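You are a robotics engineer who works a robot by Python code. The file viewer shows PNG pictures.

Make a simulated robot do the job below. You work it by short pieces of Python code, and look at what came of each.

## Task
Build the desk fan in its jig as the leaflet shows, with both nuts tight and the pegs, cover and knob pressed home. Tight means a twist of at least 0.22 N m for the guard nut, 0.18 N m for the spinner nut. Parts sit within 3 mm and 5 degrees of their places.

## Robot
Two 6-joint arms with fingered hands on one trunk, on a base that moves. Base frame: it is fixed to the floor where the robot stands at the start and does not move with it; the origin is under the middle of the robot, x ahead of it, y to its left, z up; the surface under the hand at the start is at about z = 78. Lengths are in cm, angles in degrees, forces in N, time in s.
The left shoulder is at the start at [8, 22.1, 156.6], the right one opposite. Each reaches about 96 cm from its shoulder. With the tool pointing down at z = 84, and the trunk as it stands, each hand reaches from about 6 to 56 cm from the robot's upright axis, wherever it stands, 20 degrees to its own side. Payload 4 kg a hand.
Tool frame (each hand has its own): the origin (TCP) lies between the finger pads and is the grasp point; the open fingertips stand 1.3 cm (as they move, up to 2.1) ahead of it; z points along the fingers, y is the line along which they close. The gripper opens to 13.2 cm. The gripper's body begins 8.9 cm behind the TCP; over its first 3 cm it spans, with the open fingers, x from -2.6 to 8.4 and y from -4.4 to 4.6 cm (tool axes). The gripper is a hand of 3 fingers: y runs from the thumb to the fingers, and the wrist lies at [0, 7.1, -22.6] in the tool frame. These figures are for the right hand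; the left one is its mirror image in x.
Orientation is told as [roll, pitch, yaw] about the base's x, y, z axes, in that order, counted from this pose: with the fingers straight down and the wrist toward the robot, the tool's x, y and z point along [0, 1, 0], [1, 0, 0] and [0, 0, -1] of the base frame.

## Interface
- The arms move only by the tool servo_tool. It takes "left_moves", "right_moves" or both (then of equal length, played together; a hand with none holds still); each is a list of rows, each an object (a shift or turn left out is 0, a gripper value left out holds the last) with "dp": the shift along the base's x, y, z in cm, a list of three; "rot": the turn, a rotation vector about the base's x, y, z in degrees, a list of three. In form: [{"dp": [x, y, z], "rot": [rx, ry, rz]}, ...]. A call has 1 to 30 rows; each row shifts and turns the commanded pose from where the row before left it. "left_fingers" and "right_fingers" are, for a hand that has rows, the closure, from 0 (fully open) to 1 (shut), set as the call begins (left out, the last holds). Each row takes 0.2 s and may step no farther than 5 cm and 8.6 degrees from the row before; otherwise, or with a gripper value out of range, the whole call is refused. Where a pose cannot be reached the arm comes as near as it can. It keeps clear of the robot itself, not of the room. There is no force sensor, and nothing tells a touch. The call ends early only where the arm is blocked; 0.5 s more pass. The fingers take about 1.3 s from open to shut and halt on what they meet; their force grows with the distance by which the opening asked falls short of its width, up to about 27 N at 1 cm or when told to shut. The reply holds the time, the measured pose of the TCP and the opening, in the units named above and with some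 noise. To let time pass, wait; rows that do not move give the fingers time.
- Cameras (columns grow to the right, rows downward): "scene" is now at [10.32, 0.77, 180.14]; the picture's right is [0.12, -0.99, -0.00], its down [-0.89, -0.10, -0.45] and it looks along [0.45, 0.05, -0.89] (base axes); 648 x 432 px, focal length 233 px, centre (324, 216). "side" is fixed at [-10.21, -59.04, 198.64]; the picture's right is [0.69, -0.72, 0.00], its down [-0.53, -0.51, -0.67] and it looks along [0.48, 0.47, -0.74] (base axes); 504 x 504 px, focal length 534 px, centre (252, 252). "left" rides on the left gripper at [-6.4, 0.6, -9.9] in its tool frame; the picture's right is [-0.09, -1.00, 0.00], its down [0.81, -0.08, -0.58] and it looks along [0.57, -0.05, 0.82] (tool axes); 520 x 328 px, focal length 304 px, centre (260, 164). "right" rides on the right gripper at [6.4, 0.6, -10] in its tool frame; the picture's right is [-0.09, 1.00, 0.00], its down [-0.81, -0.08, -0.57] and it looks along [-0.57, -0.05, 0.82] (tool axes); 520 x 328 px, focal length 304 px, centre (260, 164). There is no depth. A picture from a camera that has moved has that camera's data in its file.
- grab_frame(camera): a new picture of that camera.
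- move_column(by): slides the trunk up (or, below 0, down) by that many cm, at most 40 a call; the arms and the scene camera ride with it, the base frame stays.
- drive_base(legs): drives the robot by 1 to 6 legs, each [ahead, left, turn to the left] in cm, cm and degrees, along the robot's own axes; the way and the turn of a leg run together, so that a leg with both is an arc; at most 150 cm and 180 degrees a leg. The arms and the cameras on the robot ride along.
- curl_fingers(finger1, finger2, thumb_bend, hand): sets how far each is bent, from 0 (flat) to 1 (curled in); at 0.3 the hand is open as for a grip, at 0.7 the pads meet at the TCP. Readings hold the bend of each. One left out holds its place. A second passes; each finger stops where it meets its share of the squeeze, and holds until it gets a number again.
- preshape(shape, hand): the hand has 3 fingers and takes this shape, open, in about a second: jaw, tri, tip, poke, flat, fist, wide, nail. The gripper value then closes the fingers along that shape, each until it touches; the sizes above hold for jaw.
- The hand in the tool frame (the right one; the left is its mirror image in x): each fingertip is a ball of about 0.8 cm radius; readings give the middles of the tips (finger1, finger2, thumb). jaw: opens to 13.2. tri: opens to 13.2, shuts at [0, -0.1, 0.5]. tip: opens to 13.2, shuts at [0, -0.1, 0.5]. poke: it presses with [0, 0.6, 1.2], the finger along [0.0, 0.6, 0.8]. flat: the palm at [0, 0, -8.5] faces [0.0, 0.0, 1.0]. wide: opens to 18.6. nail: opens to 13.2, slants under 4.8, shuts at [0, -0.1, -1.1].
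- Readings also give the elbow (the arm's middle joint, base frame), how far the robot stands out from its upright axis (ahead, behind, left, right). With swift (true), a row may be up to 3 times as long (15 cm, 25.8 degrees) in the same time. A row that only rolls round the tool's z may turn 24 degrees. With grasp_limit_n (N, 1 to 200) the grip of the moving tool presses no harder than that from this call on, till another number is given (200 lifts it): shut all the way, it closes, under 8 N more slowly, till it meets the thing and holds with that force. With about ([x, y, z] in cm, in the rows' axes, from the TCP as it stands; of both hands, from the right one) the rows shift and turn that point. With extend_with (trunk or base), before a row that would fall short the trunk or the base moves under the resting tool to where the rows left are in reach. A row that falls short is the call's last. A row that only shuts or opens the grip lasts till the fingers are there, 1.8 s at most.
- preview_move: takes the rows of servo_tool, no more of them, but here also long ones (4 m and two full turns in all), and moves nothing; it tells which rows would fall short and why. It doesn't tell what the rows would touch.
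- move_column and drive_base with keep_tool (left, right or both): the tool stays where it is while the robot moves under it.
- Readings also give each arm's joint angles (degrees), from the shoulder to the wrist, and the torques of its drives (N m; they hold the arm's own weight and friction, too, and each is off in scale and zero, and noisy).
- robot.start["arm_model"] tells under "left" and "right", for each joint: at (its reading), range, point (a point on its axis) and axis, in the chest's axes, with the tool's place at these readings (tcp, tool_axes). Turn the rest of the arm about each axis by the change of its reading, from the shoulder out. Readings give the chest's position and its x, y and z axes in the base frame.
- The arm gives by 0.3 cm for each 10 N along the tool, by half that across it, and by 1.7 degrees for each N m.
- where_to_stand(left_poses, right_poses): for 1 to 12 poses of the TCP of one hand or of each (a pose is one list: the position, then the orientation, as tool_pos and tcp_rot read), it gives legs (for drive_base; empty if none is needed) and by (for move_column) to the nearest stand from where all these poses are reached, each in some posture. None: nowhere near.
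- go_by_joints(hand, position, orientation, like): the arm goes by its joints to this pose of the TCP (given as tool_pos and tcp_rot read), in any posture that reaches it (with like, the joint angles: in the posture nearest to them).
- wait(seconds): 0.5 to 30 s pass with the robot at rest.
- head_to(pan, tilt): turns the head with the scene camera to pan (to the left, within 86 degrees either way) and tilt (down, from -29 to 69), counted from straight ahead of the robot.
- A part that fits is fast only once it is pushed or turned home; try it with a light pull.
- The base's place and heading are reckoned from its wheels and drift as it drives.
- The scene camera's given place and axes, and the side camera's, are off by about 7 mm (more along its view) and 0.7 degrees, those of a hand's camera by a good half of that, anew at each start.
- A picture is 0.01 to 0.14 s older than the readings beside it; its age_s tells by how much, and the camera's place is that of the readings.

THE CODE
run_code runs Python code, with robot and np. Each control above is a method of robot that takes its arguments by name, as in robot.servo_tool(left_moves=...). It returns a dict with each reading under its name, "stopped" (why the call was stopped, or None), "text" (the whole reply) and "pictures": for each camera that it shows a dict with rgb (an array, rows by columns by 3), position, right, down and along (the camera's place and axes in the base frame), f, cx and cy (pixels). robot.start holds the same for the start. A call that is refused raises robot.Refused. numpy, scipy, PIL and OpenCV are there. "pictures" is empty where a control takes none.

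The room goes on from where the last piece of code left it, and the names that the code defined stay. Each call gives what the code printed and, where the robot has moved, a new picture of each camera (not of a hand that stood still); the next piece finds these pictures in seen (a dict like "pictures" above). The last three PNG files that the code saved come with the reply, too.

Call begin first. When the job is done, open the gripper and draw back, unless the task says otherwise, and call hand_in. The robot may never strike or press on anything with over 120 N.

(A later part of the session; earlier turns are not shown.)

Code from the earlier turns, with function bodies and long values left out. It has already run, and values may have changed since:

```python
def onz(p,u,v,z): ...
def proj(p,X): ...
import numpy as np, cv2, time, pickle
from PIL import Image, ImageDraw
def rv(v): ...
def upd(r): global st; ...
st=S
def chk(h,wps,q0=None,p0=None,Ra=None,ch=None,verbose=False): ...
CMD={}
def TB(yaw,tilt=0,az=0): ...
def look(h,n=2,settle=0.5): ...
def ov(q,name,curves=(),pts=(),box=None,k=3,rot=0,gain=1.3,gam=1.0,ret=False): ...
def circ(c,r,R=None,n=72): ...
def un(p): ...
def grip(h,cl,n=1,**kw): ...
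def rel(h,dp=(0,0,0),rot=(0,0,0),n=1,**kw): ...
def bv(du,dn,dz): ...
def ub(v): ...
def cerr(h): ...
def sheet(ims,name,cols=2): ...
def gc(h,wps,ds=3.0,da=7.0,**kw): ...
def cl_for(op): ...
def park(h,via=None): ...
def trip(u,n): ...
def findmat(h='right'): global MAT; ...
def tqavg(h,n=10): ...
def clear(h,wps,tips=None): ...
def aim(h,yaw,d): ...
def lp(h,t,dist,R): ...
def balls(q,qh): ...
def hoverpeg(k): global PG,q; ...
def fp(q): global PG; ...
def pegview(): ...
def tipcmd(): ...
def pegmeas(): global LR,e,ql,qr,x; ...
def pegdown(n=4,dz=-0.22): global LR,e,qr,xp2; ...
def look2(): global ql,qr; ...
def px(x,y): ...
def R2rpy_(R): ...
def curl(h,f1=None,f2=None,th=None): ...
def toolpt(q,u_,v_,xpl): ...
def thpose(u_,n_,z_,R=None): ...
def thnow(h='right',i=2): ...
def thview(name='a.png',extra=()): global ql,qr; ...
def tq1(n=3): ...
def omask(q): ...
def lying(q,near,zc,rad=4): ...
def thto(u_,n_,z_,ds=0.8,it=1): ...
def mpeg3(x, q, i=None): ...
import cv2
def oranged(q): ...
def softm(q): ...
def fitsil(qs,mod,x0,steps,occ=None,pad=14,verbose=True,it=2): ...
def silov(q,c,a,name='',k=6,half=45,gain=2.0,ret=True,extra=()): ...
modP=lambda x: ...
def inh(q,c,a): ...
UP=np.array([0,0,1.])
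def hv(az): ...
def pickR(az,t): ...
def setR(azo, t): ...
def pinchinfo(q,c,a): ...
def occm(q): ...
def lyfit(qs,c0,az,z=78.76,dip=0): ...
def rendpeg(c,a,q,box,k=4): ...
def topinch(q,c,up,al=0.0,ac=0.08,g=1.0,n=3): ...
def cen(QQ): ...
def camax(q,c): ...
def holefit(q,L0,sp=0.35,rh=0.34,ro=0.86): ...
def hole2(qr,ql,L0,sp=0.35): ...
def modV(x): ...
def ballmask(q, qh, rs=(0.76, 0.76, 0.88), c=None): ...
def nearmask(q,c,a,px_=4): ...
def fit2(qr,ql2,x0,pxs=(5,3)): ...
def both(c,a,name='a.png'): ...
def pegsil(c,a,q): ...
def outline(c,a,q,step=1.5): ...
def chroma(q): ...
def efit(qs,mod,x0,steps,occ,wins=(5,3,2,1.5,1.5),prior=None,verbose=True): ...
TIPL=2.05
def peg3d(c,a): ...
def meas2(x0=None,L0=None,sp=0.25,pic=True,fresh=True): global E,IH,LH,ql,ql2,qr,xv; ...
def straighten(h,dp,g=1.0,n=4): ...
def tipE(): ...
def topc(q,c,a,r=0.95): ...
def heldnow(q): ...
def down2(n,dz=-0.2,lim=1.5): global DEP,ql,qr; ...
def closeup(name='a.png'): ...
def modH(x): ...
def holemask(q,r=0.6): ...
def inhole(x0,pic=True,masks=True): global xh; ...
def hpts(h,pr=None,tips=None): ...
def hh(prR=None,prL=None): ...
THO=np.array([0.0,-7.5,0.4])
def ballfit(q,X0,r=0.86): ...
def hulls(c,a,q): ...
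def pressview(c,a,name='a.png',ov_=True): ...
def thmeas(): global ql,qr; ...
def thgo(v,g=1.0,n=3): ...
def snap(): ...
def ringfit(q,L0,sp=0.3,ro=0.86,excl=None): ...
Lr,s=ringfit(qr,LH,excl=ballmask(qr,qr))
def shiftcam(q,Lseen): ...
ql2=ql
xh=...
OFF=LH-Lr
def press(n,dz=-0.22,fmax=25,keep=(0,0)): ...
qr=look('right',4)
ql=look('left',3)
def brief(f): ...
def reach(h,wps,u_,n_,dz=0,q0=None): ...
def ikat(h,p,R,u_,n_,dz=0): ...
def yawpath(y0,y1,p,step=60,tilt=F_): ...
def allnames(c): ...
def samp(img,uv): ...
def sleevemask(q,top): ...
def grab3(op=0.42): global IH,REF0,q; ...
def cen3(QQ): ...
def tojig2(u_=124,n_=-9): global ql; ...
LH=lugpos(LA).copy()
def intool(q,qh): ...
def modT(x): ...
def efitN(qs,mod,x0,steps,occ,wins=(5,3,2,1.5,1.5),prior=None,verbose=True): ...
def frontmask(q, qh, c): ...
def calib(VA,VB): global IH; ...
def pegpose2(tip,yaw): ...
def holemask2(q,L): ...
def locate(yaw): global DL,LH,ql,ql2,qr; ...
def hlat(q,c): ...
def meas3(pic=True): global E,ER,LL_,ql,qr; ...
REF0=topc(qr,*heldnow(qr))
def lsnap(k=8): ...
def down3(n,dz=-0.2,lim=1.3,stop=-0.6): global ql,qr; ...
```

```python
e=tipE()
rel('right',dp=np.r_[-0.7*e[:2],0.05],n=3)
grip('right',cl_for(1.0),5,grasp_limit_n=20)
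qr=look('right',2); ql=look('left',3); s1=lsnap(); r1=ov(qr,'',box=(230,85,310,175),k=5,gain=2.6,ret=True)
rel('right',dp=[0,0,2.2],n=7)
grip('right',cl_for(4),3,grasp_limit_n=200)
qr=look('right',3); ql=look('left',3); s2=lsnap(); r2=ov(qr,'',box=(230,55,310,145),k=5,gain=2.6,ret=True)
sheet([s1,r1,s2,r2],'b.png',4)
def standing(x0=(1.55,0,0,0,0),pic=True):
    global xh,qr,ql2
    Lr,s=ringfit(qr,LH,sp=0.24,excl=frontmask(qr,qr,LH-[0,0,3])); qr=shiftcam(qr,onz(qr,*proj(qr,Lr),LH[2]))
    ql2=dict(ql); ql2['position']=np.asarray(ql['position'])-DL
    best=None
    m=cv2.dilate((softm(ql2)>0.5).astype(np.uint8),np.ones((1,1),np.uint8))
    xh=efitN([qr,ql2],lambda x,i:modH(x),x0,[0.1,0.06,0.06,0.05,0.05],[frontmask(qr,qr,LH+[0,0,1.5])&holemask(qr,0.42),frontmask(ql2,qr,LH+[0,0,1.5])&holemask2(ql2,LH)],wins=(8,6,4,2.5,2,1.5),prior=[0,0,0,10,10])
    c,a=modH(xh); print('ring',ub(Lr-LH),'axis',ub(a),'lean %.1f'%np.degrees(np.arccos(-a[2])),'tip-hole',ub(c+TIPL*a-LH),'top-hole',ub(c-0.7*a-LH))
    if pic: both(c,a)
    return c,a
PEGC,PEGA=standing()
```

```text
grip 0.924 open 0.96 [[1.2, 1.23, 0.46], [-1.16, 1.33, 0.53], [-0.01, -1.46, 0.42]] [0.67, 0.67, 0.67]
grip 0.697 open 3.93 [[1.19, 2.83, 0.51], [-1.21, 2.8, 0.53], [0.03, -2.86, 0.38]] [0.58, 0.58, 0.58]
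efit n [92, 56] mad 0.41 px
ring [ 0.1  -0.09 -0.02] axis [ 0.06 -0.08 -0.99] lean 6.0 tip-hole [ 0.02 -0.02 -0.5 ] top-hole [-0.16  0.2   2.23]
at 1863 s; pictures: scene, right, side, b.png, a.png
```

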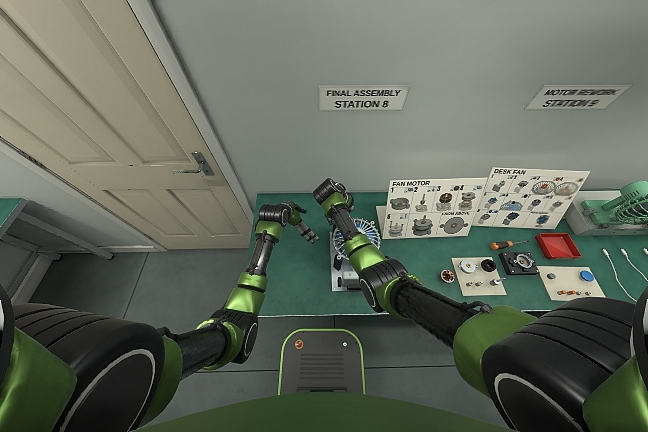

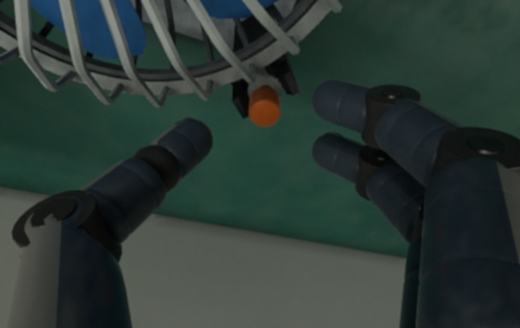

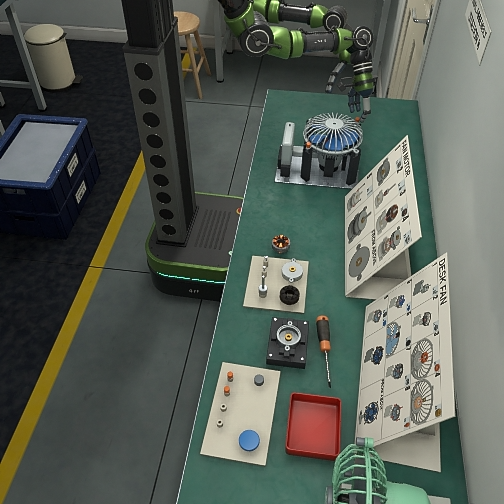

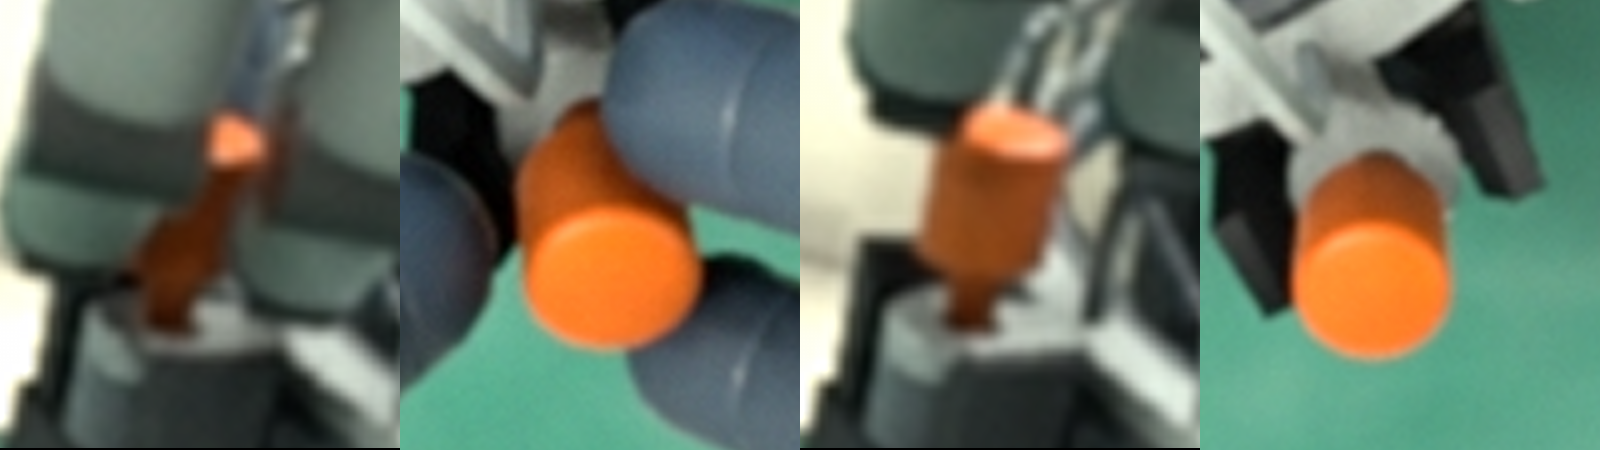

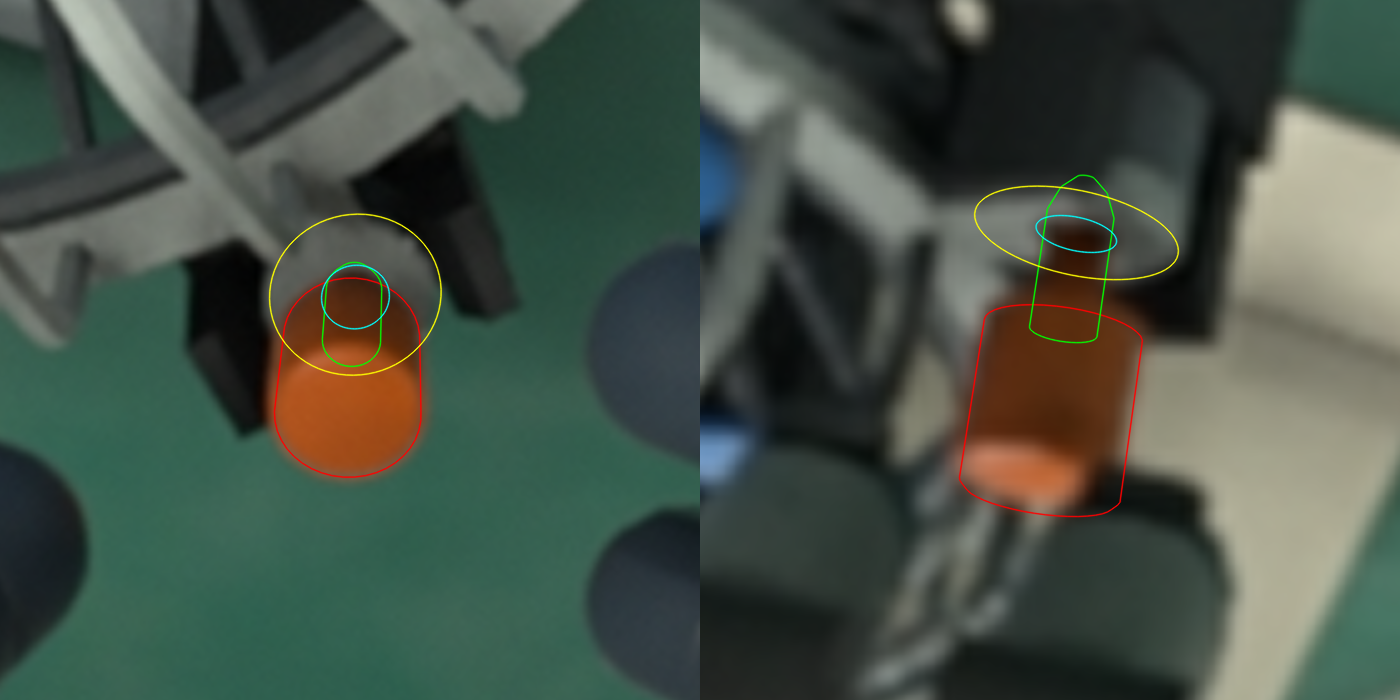

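```python
def presspose(yaw,tilt,v):
    R=TB(yaw); R=rv(np.cross(UP,R[:,1])*tilt)@R
    return (LH+bv(*v)-R@THO,R)
PP=presspose(160,12,(0,0,4.2))
pL,RL_=CMD['left']
for az_,dist in ((163,30),(175,28),(185,27)):
    Rl=aim('left',-155,hv(az_)*np.cos(0.42)-UP*np.sin(0.42)); pl=lp('left',LH+[0,0,1],dist,Rl)
    H_=hpts('right',PP,None)
    print(az_,un(pl),chk('left',[(pl,Rl)]),np.round(un(PP[0]+PP[1]@np.array([0,7.4,0.5])),1))
    tipsopen=np.array([[1.2,7.4,0.5],[-1.2,7.4,0.5],[0,-7.5,0.4]])
    A,ra=hpts('right',PP,tipsopen); B,rb=hpts('left',(pl,Rl)); print('  hh',(np.linalg.norm(A[:,None]-B[None],axis=2)-ra[:,None]-rb[None]).min())
print(chk('right',[(PP[0]+[0,0,5],PP[1]),PP]),clear('right',[PP],tipsopen))
```

```text
163 [133.14  46.22 100.31] (np.float64(0.0), np.float64(21.1), array([  -4.,    1.,    0.,   95.,   13.,  -52., -151.])) [122.1  37.5  93.3]
  hh 5.015693440133889
175 [131.99  49.77  99.5 ] (np.float64(0.0), np.float64(11.3), array([  -3.,   13.,    0.,   79.,   21.,  -59., -161.])) [122.1  37.5  93.3]
  hh 5.080260338058346
185 [131.09  52.25  99.1 ] (np.float64(0.0), np.float64(4.5), array([  -3.,   24.,    0.,   63.,   24.,  -62., -167.])) [122.1  37.5  93.3]
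  hh 5.383355377976165
(np.float64(0.0), np.float64(33.5), array([ -33.,    5.,    0.,   83.,  -47.,  -60., -113.])) -0.3
at 1863 s; pictures: none, as the robot has not moved
```

```python
Rl=aim('left',-150,hv(163)*np.cos(0.42)-UP*np.sin(0.42)); pl=lp('left',LH+[0,0,1],30,Rl)
gc('left',[(pl,Rl)])
rel('right',dp=[0,0,4],n=3)
grip('right',0.0,3)
gc('right',[(PP[0]+[0,0,4.5],PP[1]),PP],ds=1.5,da=5)
def presscheck(x0=(1.55,0,0,0,0)):
    global qr,ql,OFF,DL,PEGC,PEGA,Lr
    qr=look('right',3); ql=look('left',3)
    Lr,s=ringfit(qr,LH,sp=0.3,excl=frontmask(qr,qr,LH-[0,0,3])); Lr=onz(qr,*proj(qr,Lr),LH[2]); OFF=LH-Lr
    q1=shiftcam(qr,Lr)
    Ll,s2=ringfit(ql,LH+DL,sp=0.24); ql_=dict(ql); ql_['position']=np.asarray(ql['position'])-(Ll-LH)
    x=efitN([q1,ql_],lambda x,i:modH(x),x0,[0.1,0.06,0.06,0.05,0.05],[frontmask(q1,q1,LH+[0,0,1.5])&holemask(q1,0.42),frontmask(ql_,q1,LH+[0,0,1.5])&holemask2(ql_,LH)],wins=(6,4,2.5,2,1.5),prior=[0,0,0,10,10])
    c,a=modH(x); PEGC,PEGA=c,a
    print('OFF',ub(OFF),'axis',ub(a),'lean %.1f'%np.degrees(np.arccos(-a[2])),'tip-hole',ub(c+TIPL*a-LH),'top-hole',ub(c-0.7*a-LH),'thumb',ub(q1['tp']+q1['tR']@q1['tips'][2]-LH))
    sheet([silov(q1,c-0.8*a+0.8*a,a,half=60,k=5,gain=1.8,extra=[circ(LH,0.86)]+balls(q1,q1)[2:]),silov(ql_,c,a,half=37,k=8,gain=1.5,extra=[circ(LH,0.86)]+balls(ql_,q1)[2:])],'a.png',2)
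presscheck()
```

```text
grip 0.0 open 13.18 [[1.18, 7.33, 0.61], [-1.24, 7.34, 0.49], [0.0, -7.59, 0.51]] [0.3, 0.3, 0.2]
efit n [106, 57] mad 0.43 px
OFF [-0.08  0.12  0.  ] axis [ 0.08  0.01 -1.  ] lean 4.4 tip-hole [ 0.01 -0.   -0.37] top-hole [-0.2  -0.03  2.37] thumb [-0.04  0.08  4.17]
at 1871 s; pictures: scene, right, left, side, a.png
```

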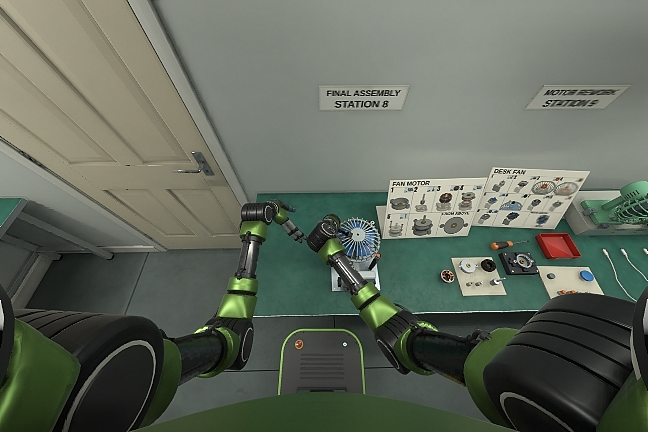

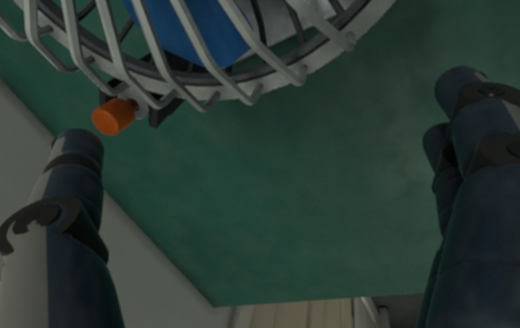

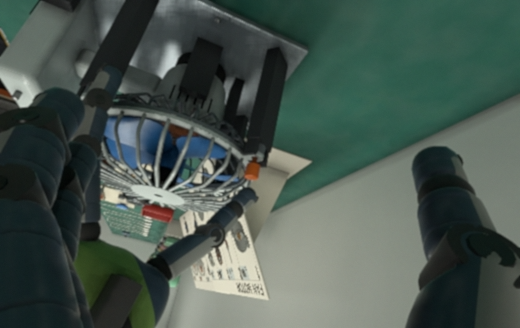

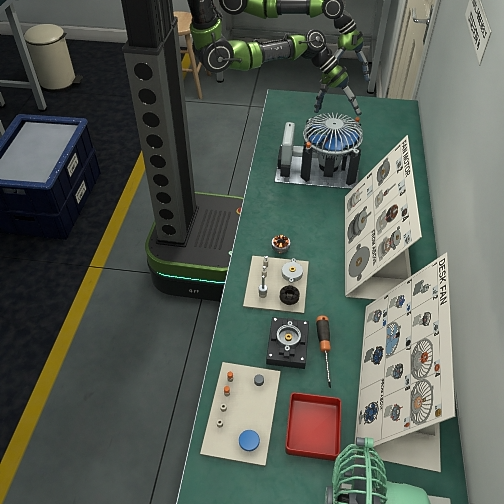

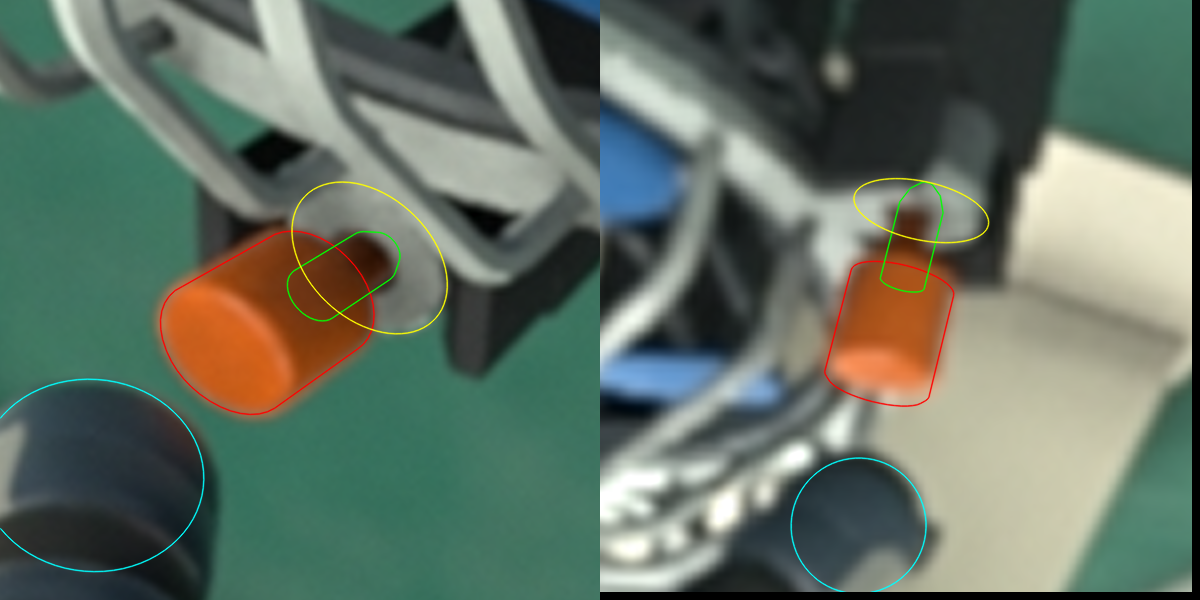

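```python
t=thmeas()+OFF
rel('right',dp=LH+bv(-0.08,0,3.15)-t,n=4)
t0=tqavg('right',4)
def press(n,dz=-0.22,fmax=25,keep=(0,0),left=True):
    ims=[]; t=thmeas()+OFF
    for i in range(n):
        d=(LH+bv(keep[0],keep[1],0)-t)*0.5; d[2]=dz
        rel('right',dp=d,n=3)
        f=tq1(3); t=thmeas()+OFF
        print(ub(t-LH),'F',f[:3],st['right_fingertips'][2],'cerr',cerr('right')[:3]); ims.append(snap())
        if left: ims[-1]=np.concatenate([np.asarray(ims[-1]),cv2.resize(np.asarray(lsnap(8)),(400,448))],0)
        if -f[2]>fmax: break
    sheet(ims,'b.png',4)
press(4,dz=-0.25,fmax=12)
```

```text
[ 0.03 -0.12  3.13] F [-0.8  0.3  0.1] [0.05, -7.51, 0.33] cerr [ 0.21 -0.1   0.17]
[ 0.03 -0.04  2.95] F [-1.1  0.5 -1.4] [0.02, -7.52, 0.35] cerr [ 0.08 -0.09  0.05]
[ 0.04 -0.07  2.76] F [ 0.1 -0.3 -3.6] [0.07, -7.48, 0.42] cerr [ 0.14 -0.04  0.26]
[ 0.1  -0.02  2.67] F [-0.5  0.1 -4.4] [-0.03, -7.5, 0.39] cerr [ 0.15 -0.1   0.36]
at 1891 s; pictures: scene, right, side, b.png
```

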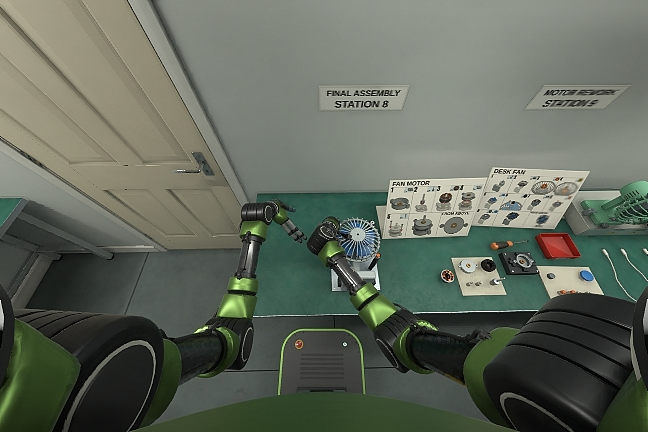

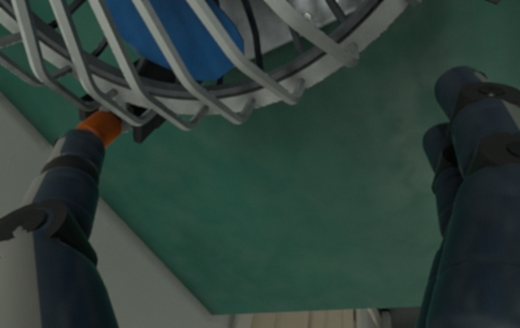

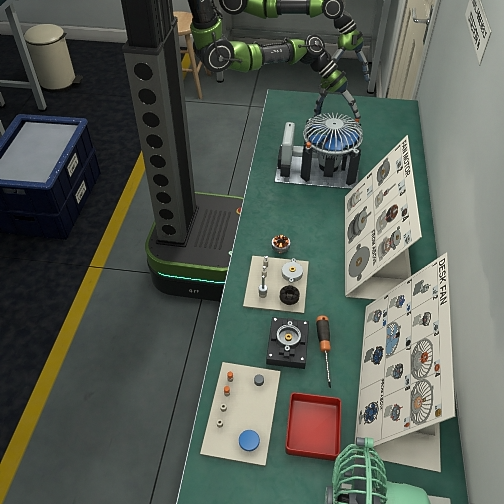

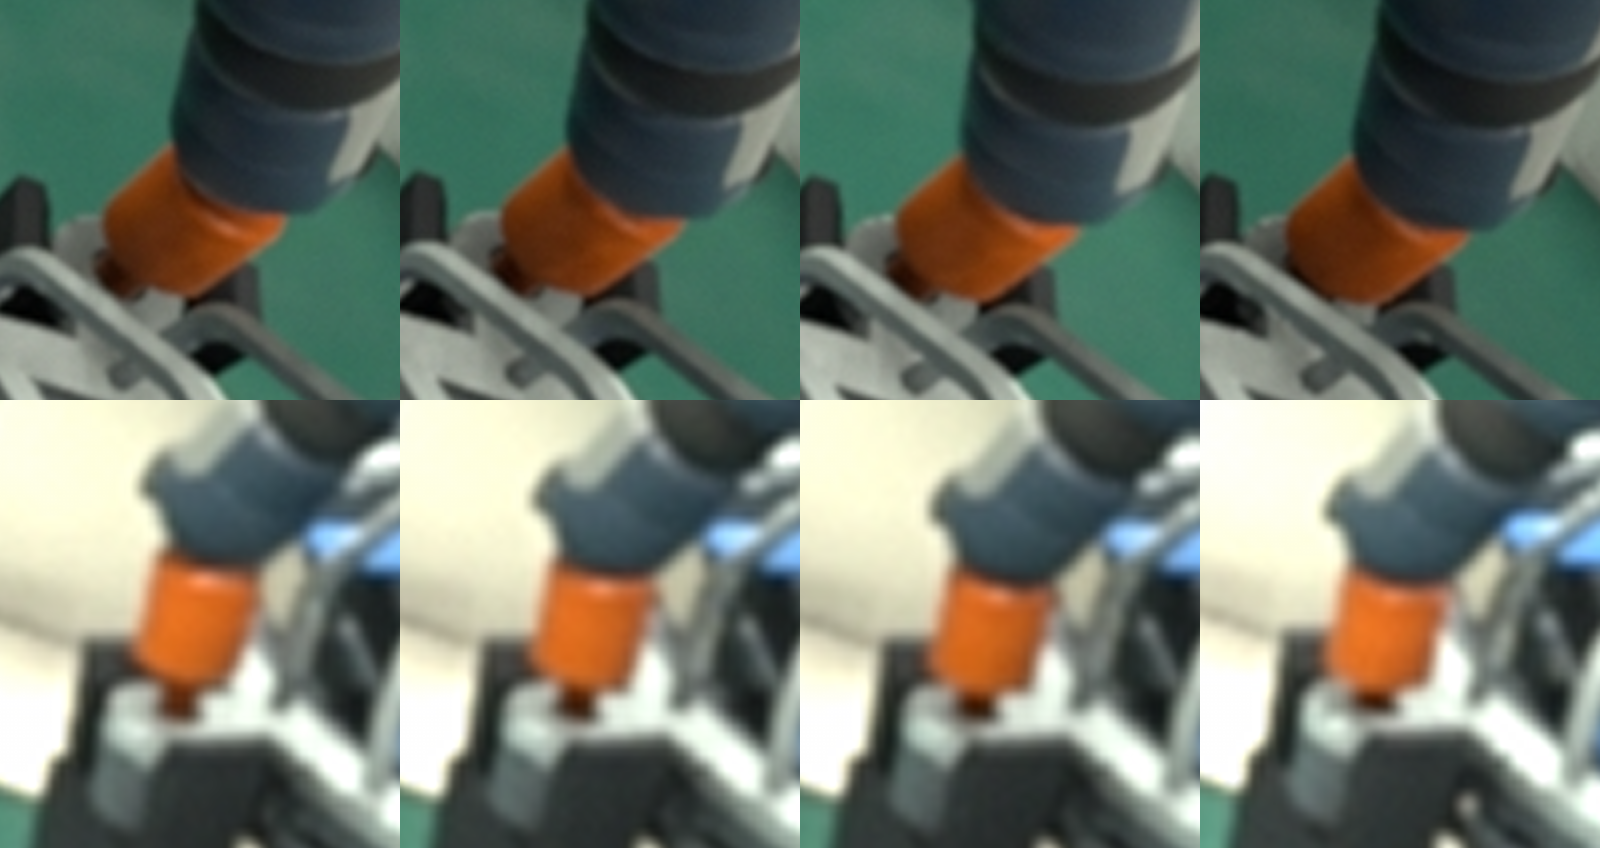

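```python
press(8,dz=-0.22,fmax=12.5)
```

```text
[-0.23  0.01  2.53] F [-0.2 -0.7 -6.9] [0.04, -7.52, 0.47] cerr [-0.04 -0.17  0.41]
[-0.06 -0.04  2.28] F [-0.7 -0.6 -7. ] [0.0, -7.31, 0.5] cerr [-0.04  0.04  0.48]
[-0.01  0.15  2.14] F [ 1.3 -1.6 -6.1] [0.0, -7.55, 0.44] cerr [ 0.04 -0.06  0.34]
[0.14 0.16 1.75] F [ 0.7 -0.1 -4.3] [0.01, -7.47, 0.46] cerr [0.24 0.17 0.37]
[0.06 0.11 1.81] F [-1.2  1.3 -7.4] [-0.01, -7.52, 0.4] cerr [0.16 0.16 0.44]
[0.08 0.03 1.72] F [-1.   1.6 -9.8] [0.02, -7.47, 0.36] cerr [0.22 0.19 0.6 ]
[0.09 0.13 1.72] F [ -1.2   1.5 -12. ] [0.0, -7.52, 0.39] cerr [0.22 0.36 0.79]
[-0.02  0.12  1.79] F [ -0.6   0.7 -15. ] [0.07, -7.5, 0.38] cerr [0.18 0.39 0.98]
at 1920 s; pictures: scene, right, side, b.png
```

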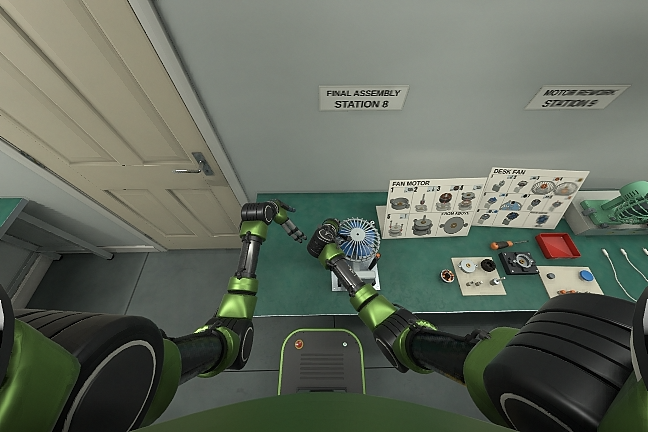

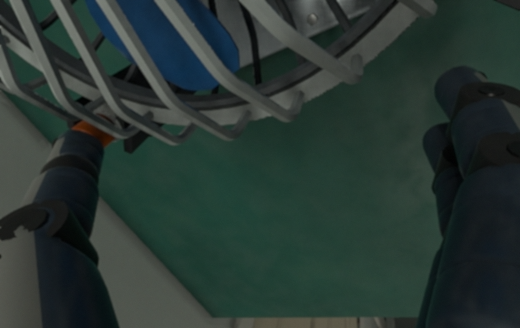

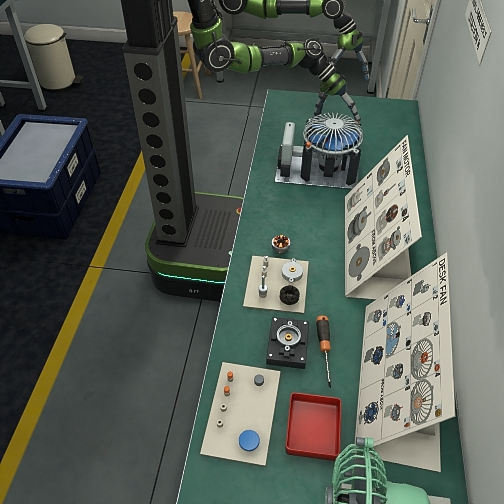

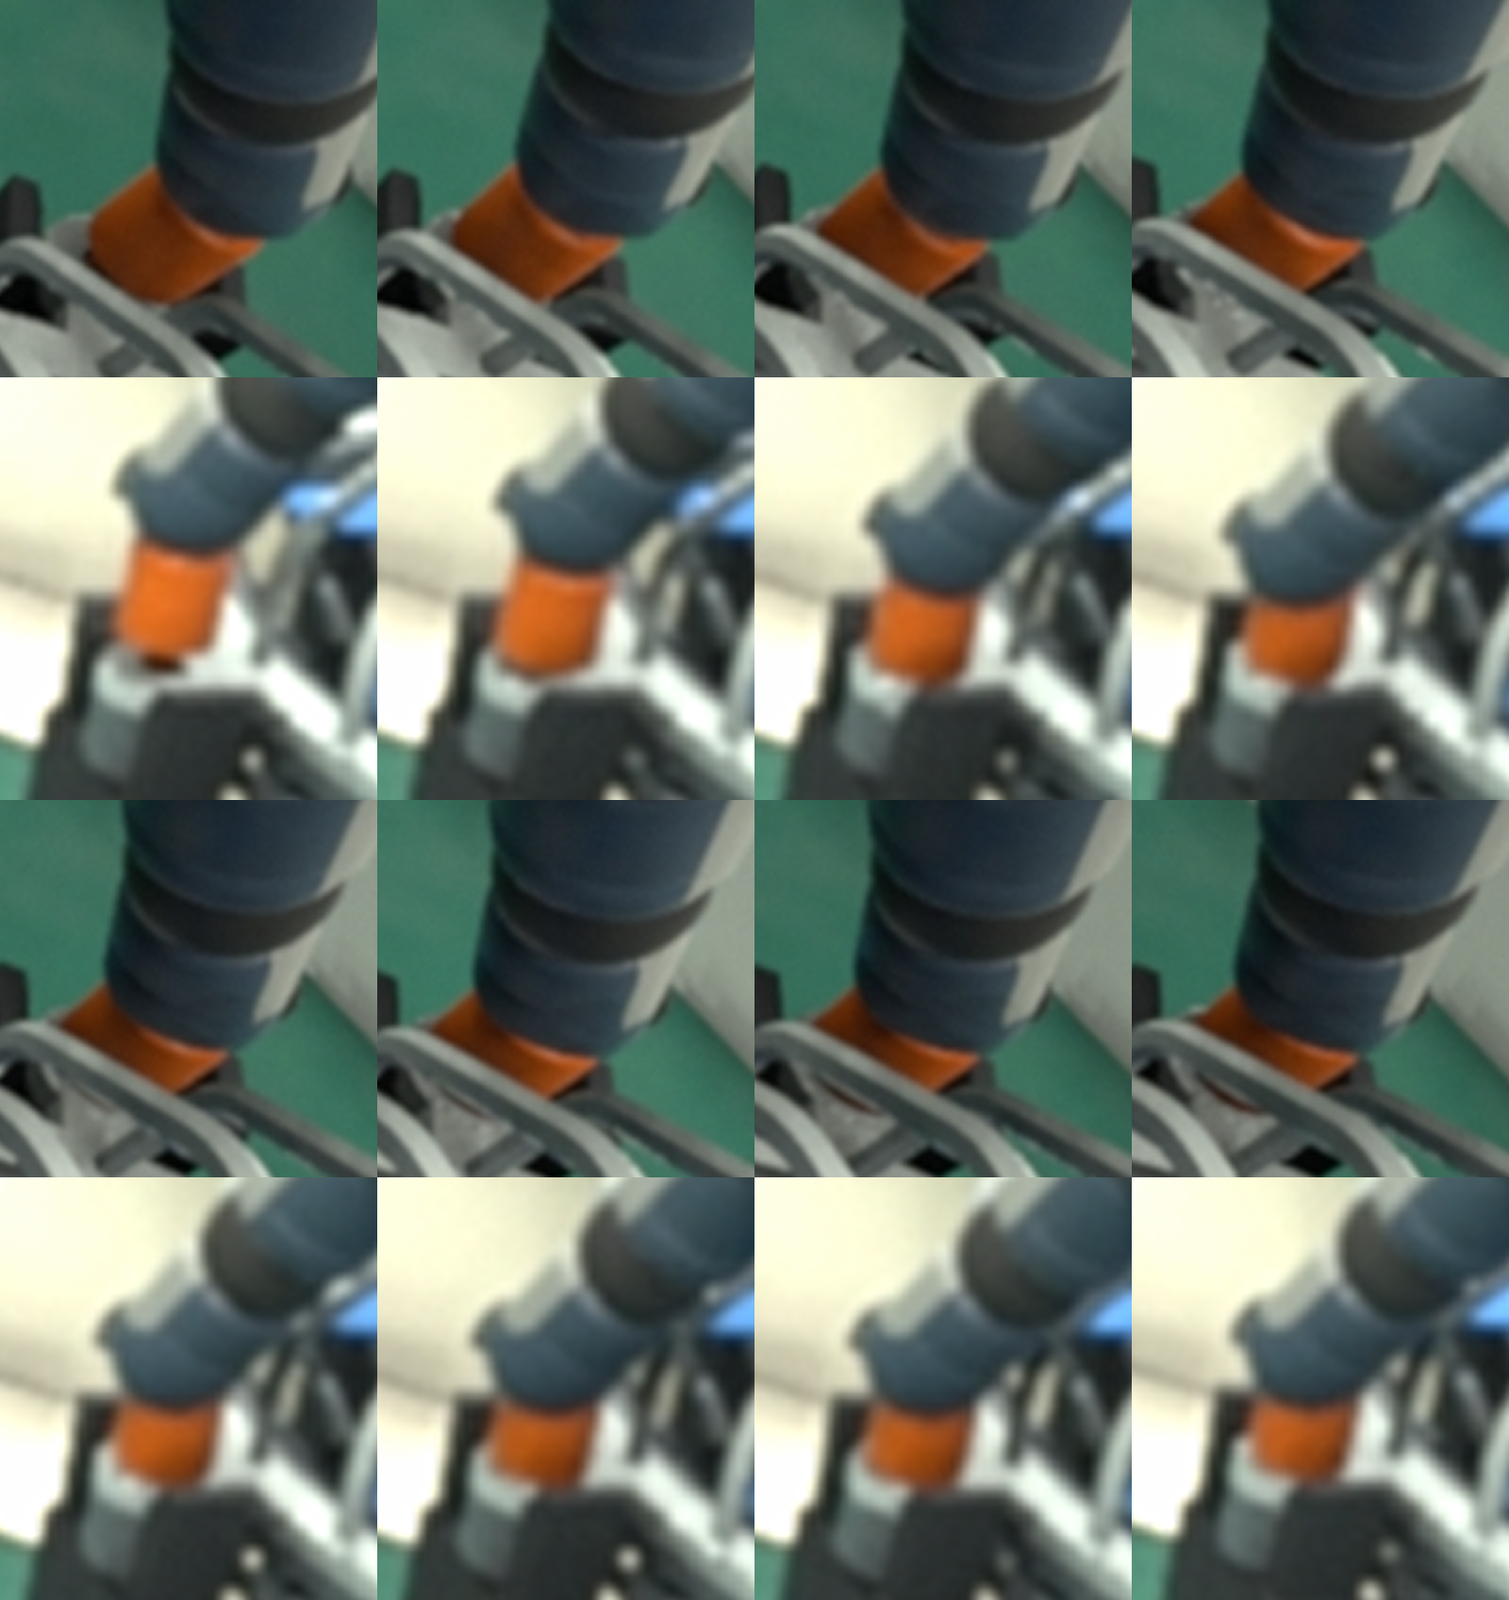

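```python
rel('right',dp=[0,0,2.2],n=5)
qr=look('right',3); ql=look('left',4)
def seatview():
    c=LH+[0,0,0.7]; ql_=dict(ql); ql_['position']=np.asarray(ql['position'])-DL
    q1=shiftcam(qr,LH-OFF)
    x=efitN([q1,ql_],lambda x,i:(c+x,-UP),[0,0,0],[0.1,0.1,0.1],[frontmask(q1,q1,c)&holemask(q1,0.5),holemask2(ql_,LH)],wins=(4,2.5,1.5))
    print('head centre - nominal seat',ub(x))
    sheet([silov(q1,c,-UP,half=50,k=6,gain=1.8,extra=[circ(LH,0.86)]),silov(ql_,c,-UP,half=25,k=12,gain=1.5,extra=[circ(LH,0.86)])],'a.png',2)
seatview()
```

```text
efit n [68, 46] mad 0.73 px
head centre - nominal seat [-0.02 -0.06  0.13]
at 1923 s; pictures: scene, right, side, a.png
```

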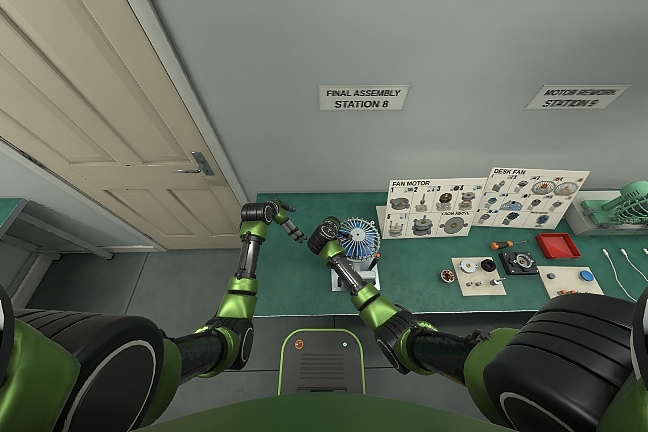

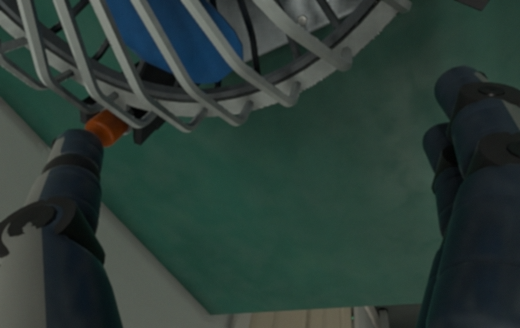

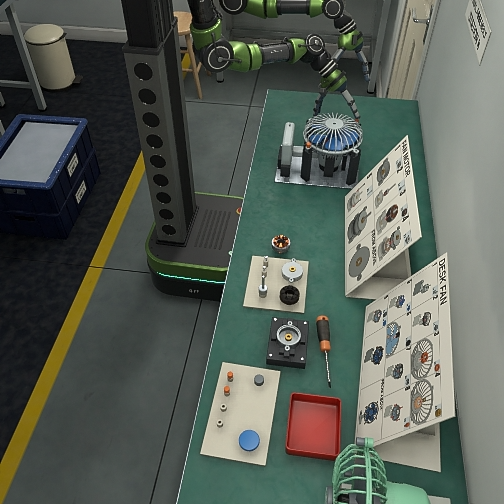

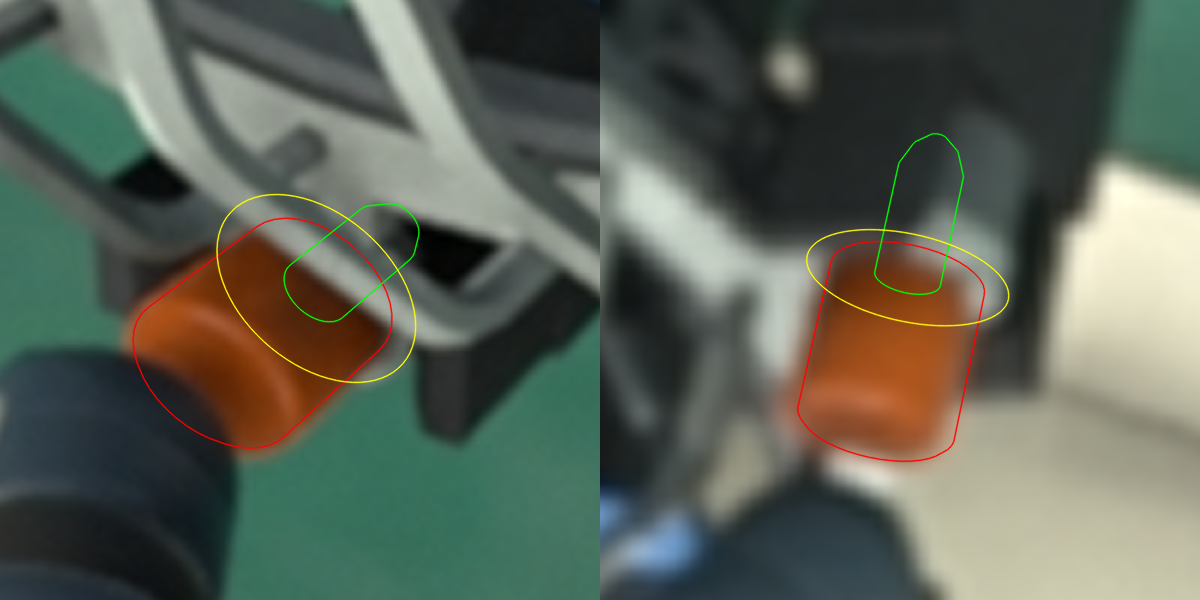

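```python
rel('right',dp=[0,0,2.5],n=3)
qr=look('right',3); ql=look('left',6)
s=np.asarray(lsnap(8)); print(s.shape)
Image.fromarray(cv2.resize(s,(800,896),interpolation=cv2.INTER_CUBIC)).save('a.png')
```

```text
(448, 400, 3)
at 1925 s; pictures: scene, right, side, a.png
```

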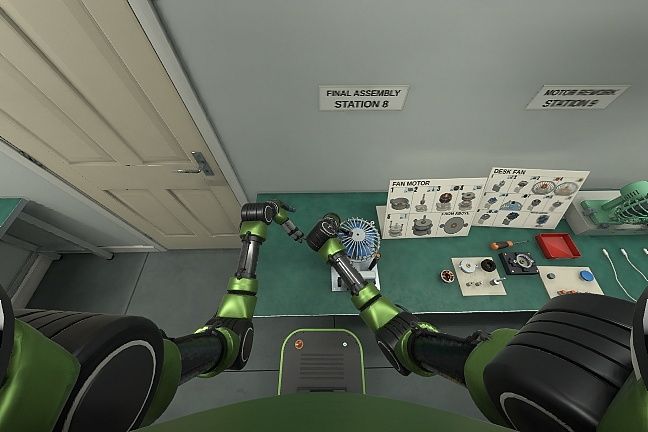

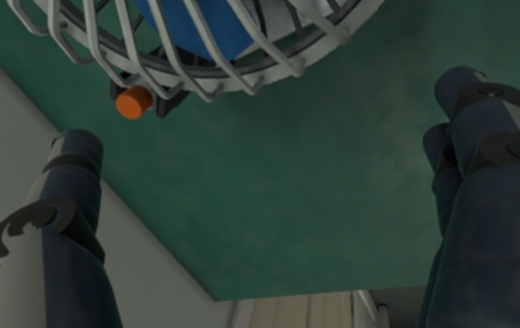

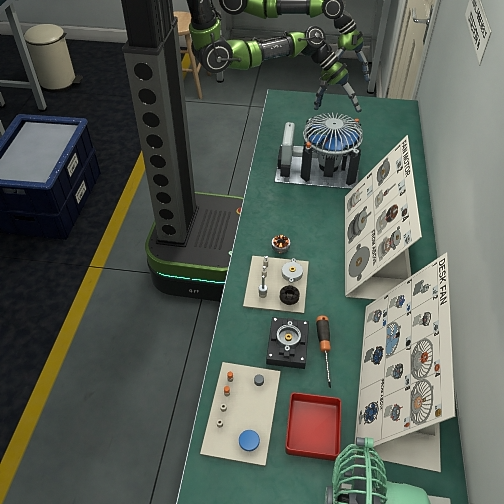

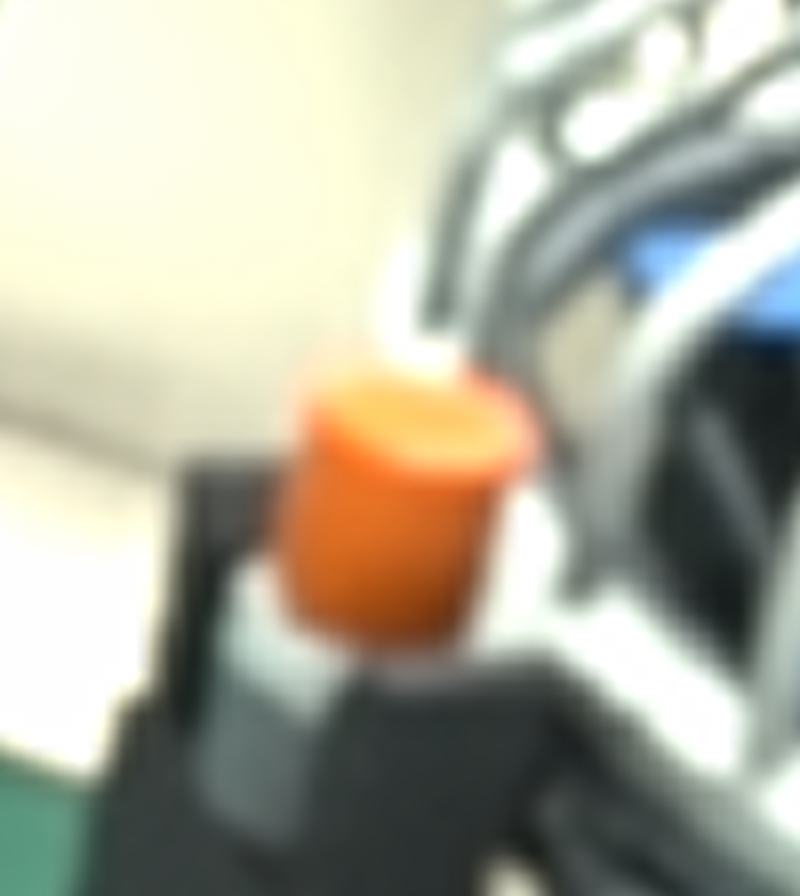

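```python
def toboard():
    pL,RL_=CMD['left']; pR,RR_=CMD['right']
    park('left',[(pL+[0,0,6],RL_)])
    park('right',[(pR+[0,0,6],RR_)])
    trip(34,-12)
    return findmat()
q=toboard()
VP=np.array([-0.13,-0.40,0.0])
hoverpeg('peg3')
silov(q,PG-[0,0,0.7],-UP,'a.png',half=70,k=5,ret=False,extra=balls(q,q))
```

```text
base u,n [ 33.35 -11.77] -53.6
n [213] mad 0.16 mat [13.91 28.35 78.94] 34.95
grip 0.856 open 1.91 [[1.16, 1.6, 0.36], [-1.22, 1.61, 0.41], [0.01, -1.62, 0.3]] [0.66, 0.65, 0.65]
n [42] mad 0.18 [17.48 23.98 81.66] in hand [-0.14 -0.1  -3.36] [-0.17  0.02  0.13  0.09  0.04 -0.  ]
n [37] mad 0.18 [17.51 24.02 81.65] in hand [-0.29 -0.45 -1.73] [-0.28  0.05  0.17  0.16  0.08 -0.03]
at 1945 s; pictures: scene, right, left, side, a.png
```

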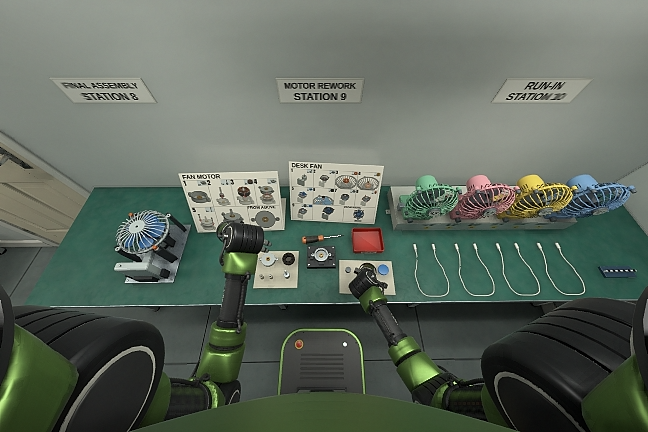

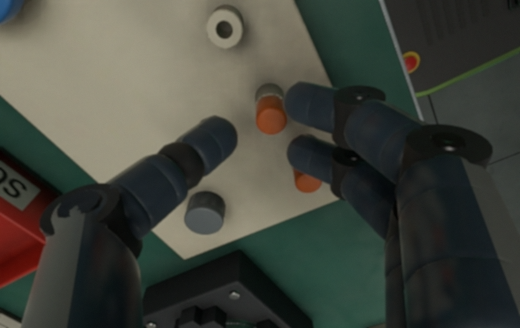

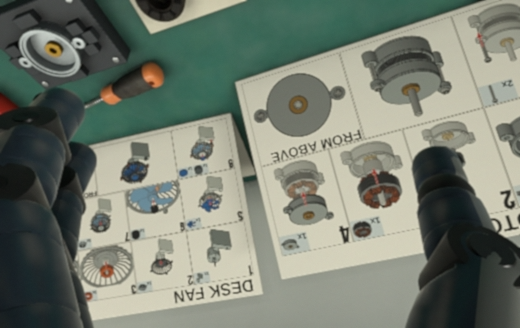

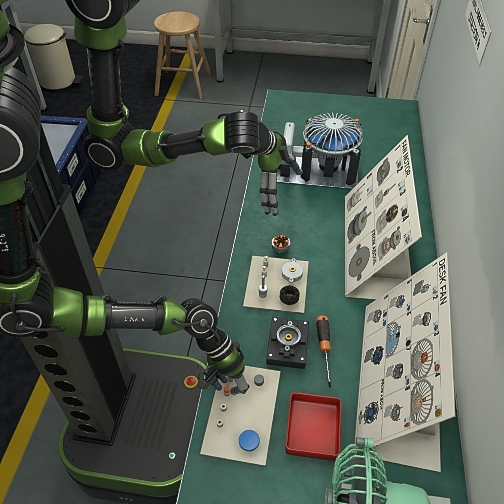

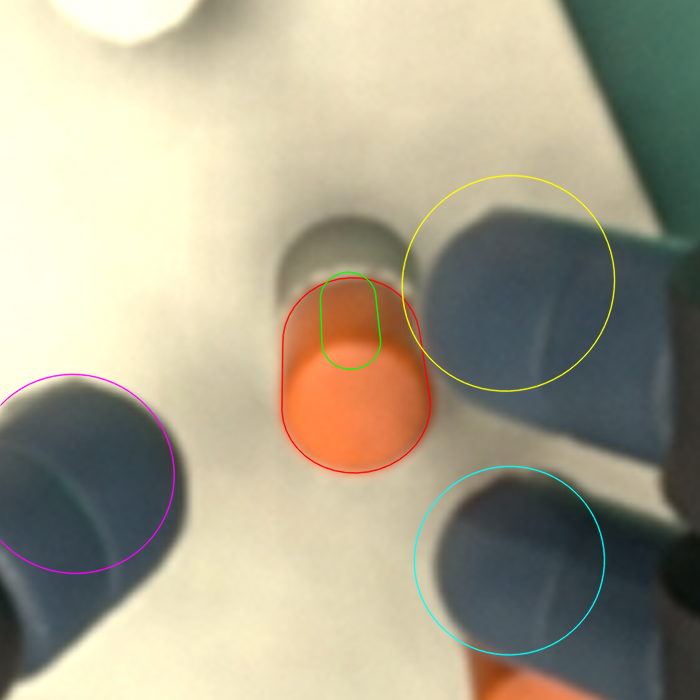

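```python
grab3()
rel('right',dp=[0,0,2.0],n=6)
q1=look('right',3); upd(robot.wait(seconds=5)); q2=look('right',3)
print(st['right_fingertips'],st['right_opening']); print(cen3(q),cen3(q1),cen3(q2))
```

```text
n [34] mad 0.17 [17.42 23.96 81.78] in hand [ 0.02 -0.49  0.09] [-0.25  0.12  0.21  0.16  0.08 -0.03]
n [35] mad 0.13 [17.53 23.98 81.69] in hand [-0.12 -0.43  0.03] [-0.14  0.14  0.05  0.16  0.08 -0.03]
grip 0.968 open 0.7 [[1.19, 0.98, 0.47], [-1.19, 1.09, 0.46], [-0.03, -1.08, 0.25]] [0.69, 0.69, 0.68]
[[1.19, 0.98, 0.47], [-1.19, 1.09, 0.46], [-0.03, -1.08, 0.25]] 0.7
[[1.19, 0.98, 0.47], [-1.19, 1.09, 0.46], [-0.03, -1.08, 0.25]] 0.69
[ 267.73  135.61 1055.27] [ 267.92  135.78 1038.48] [ 267.94  135.72 1053.23]
at 1959 s; pictures: scene, right, side, a.png
```

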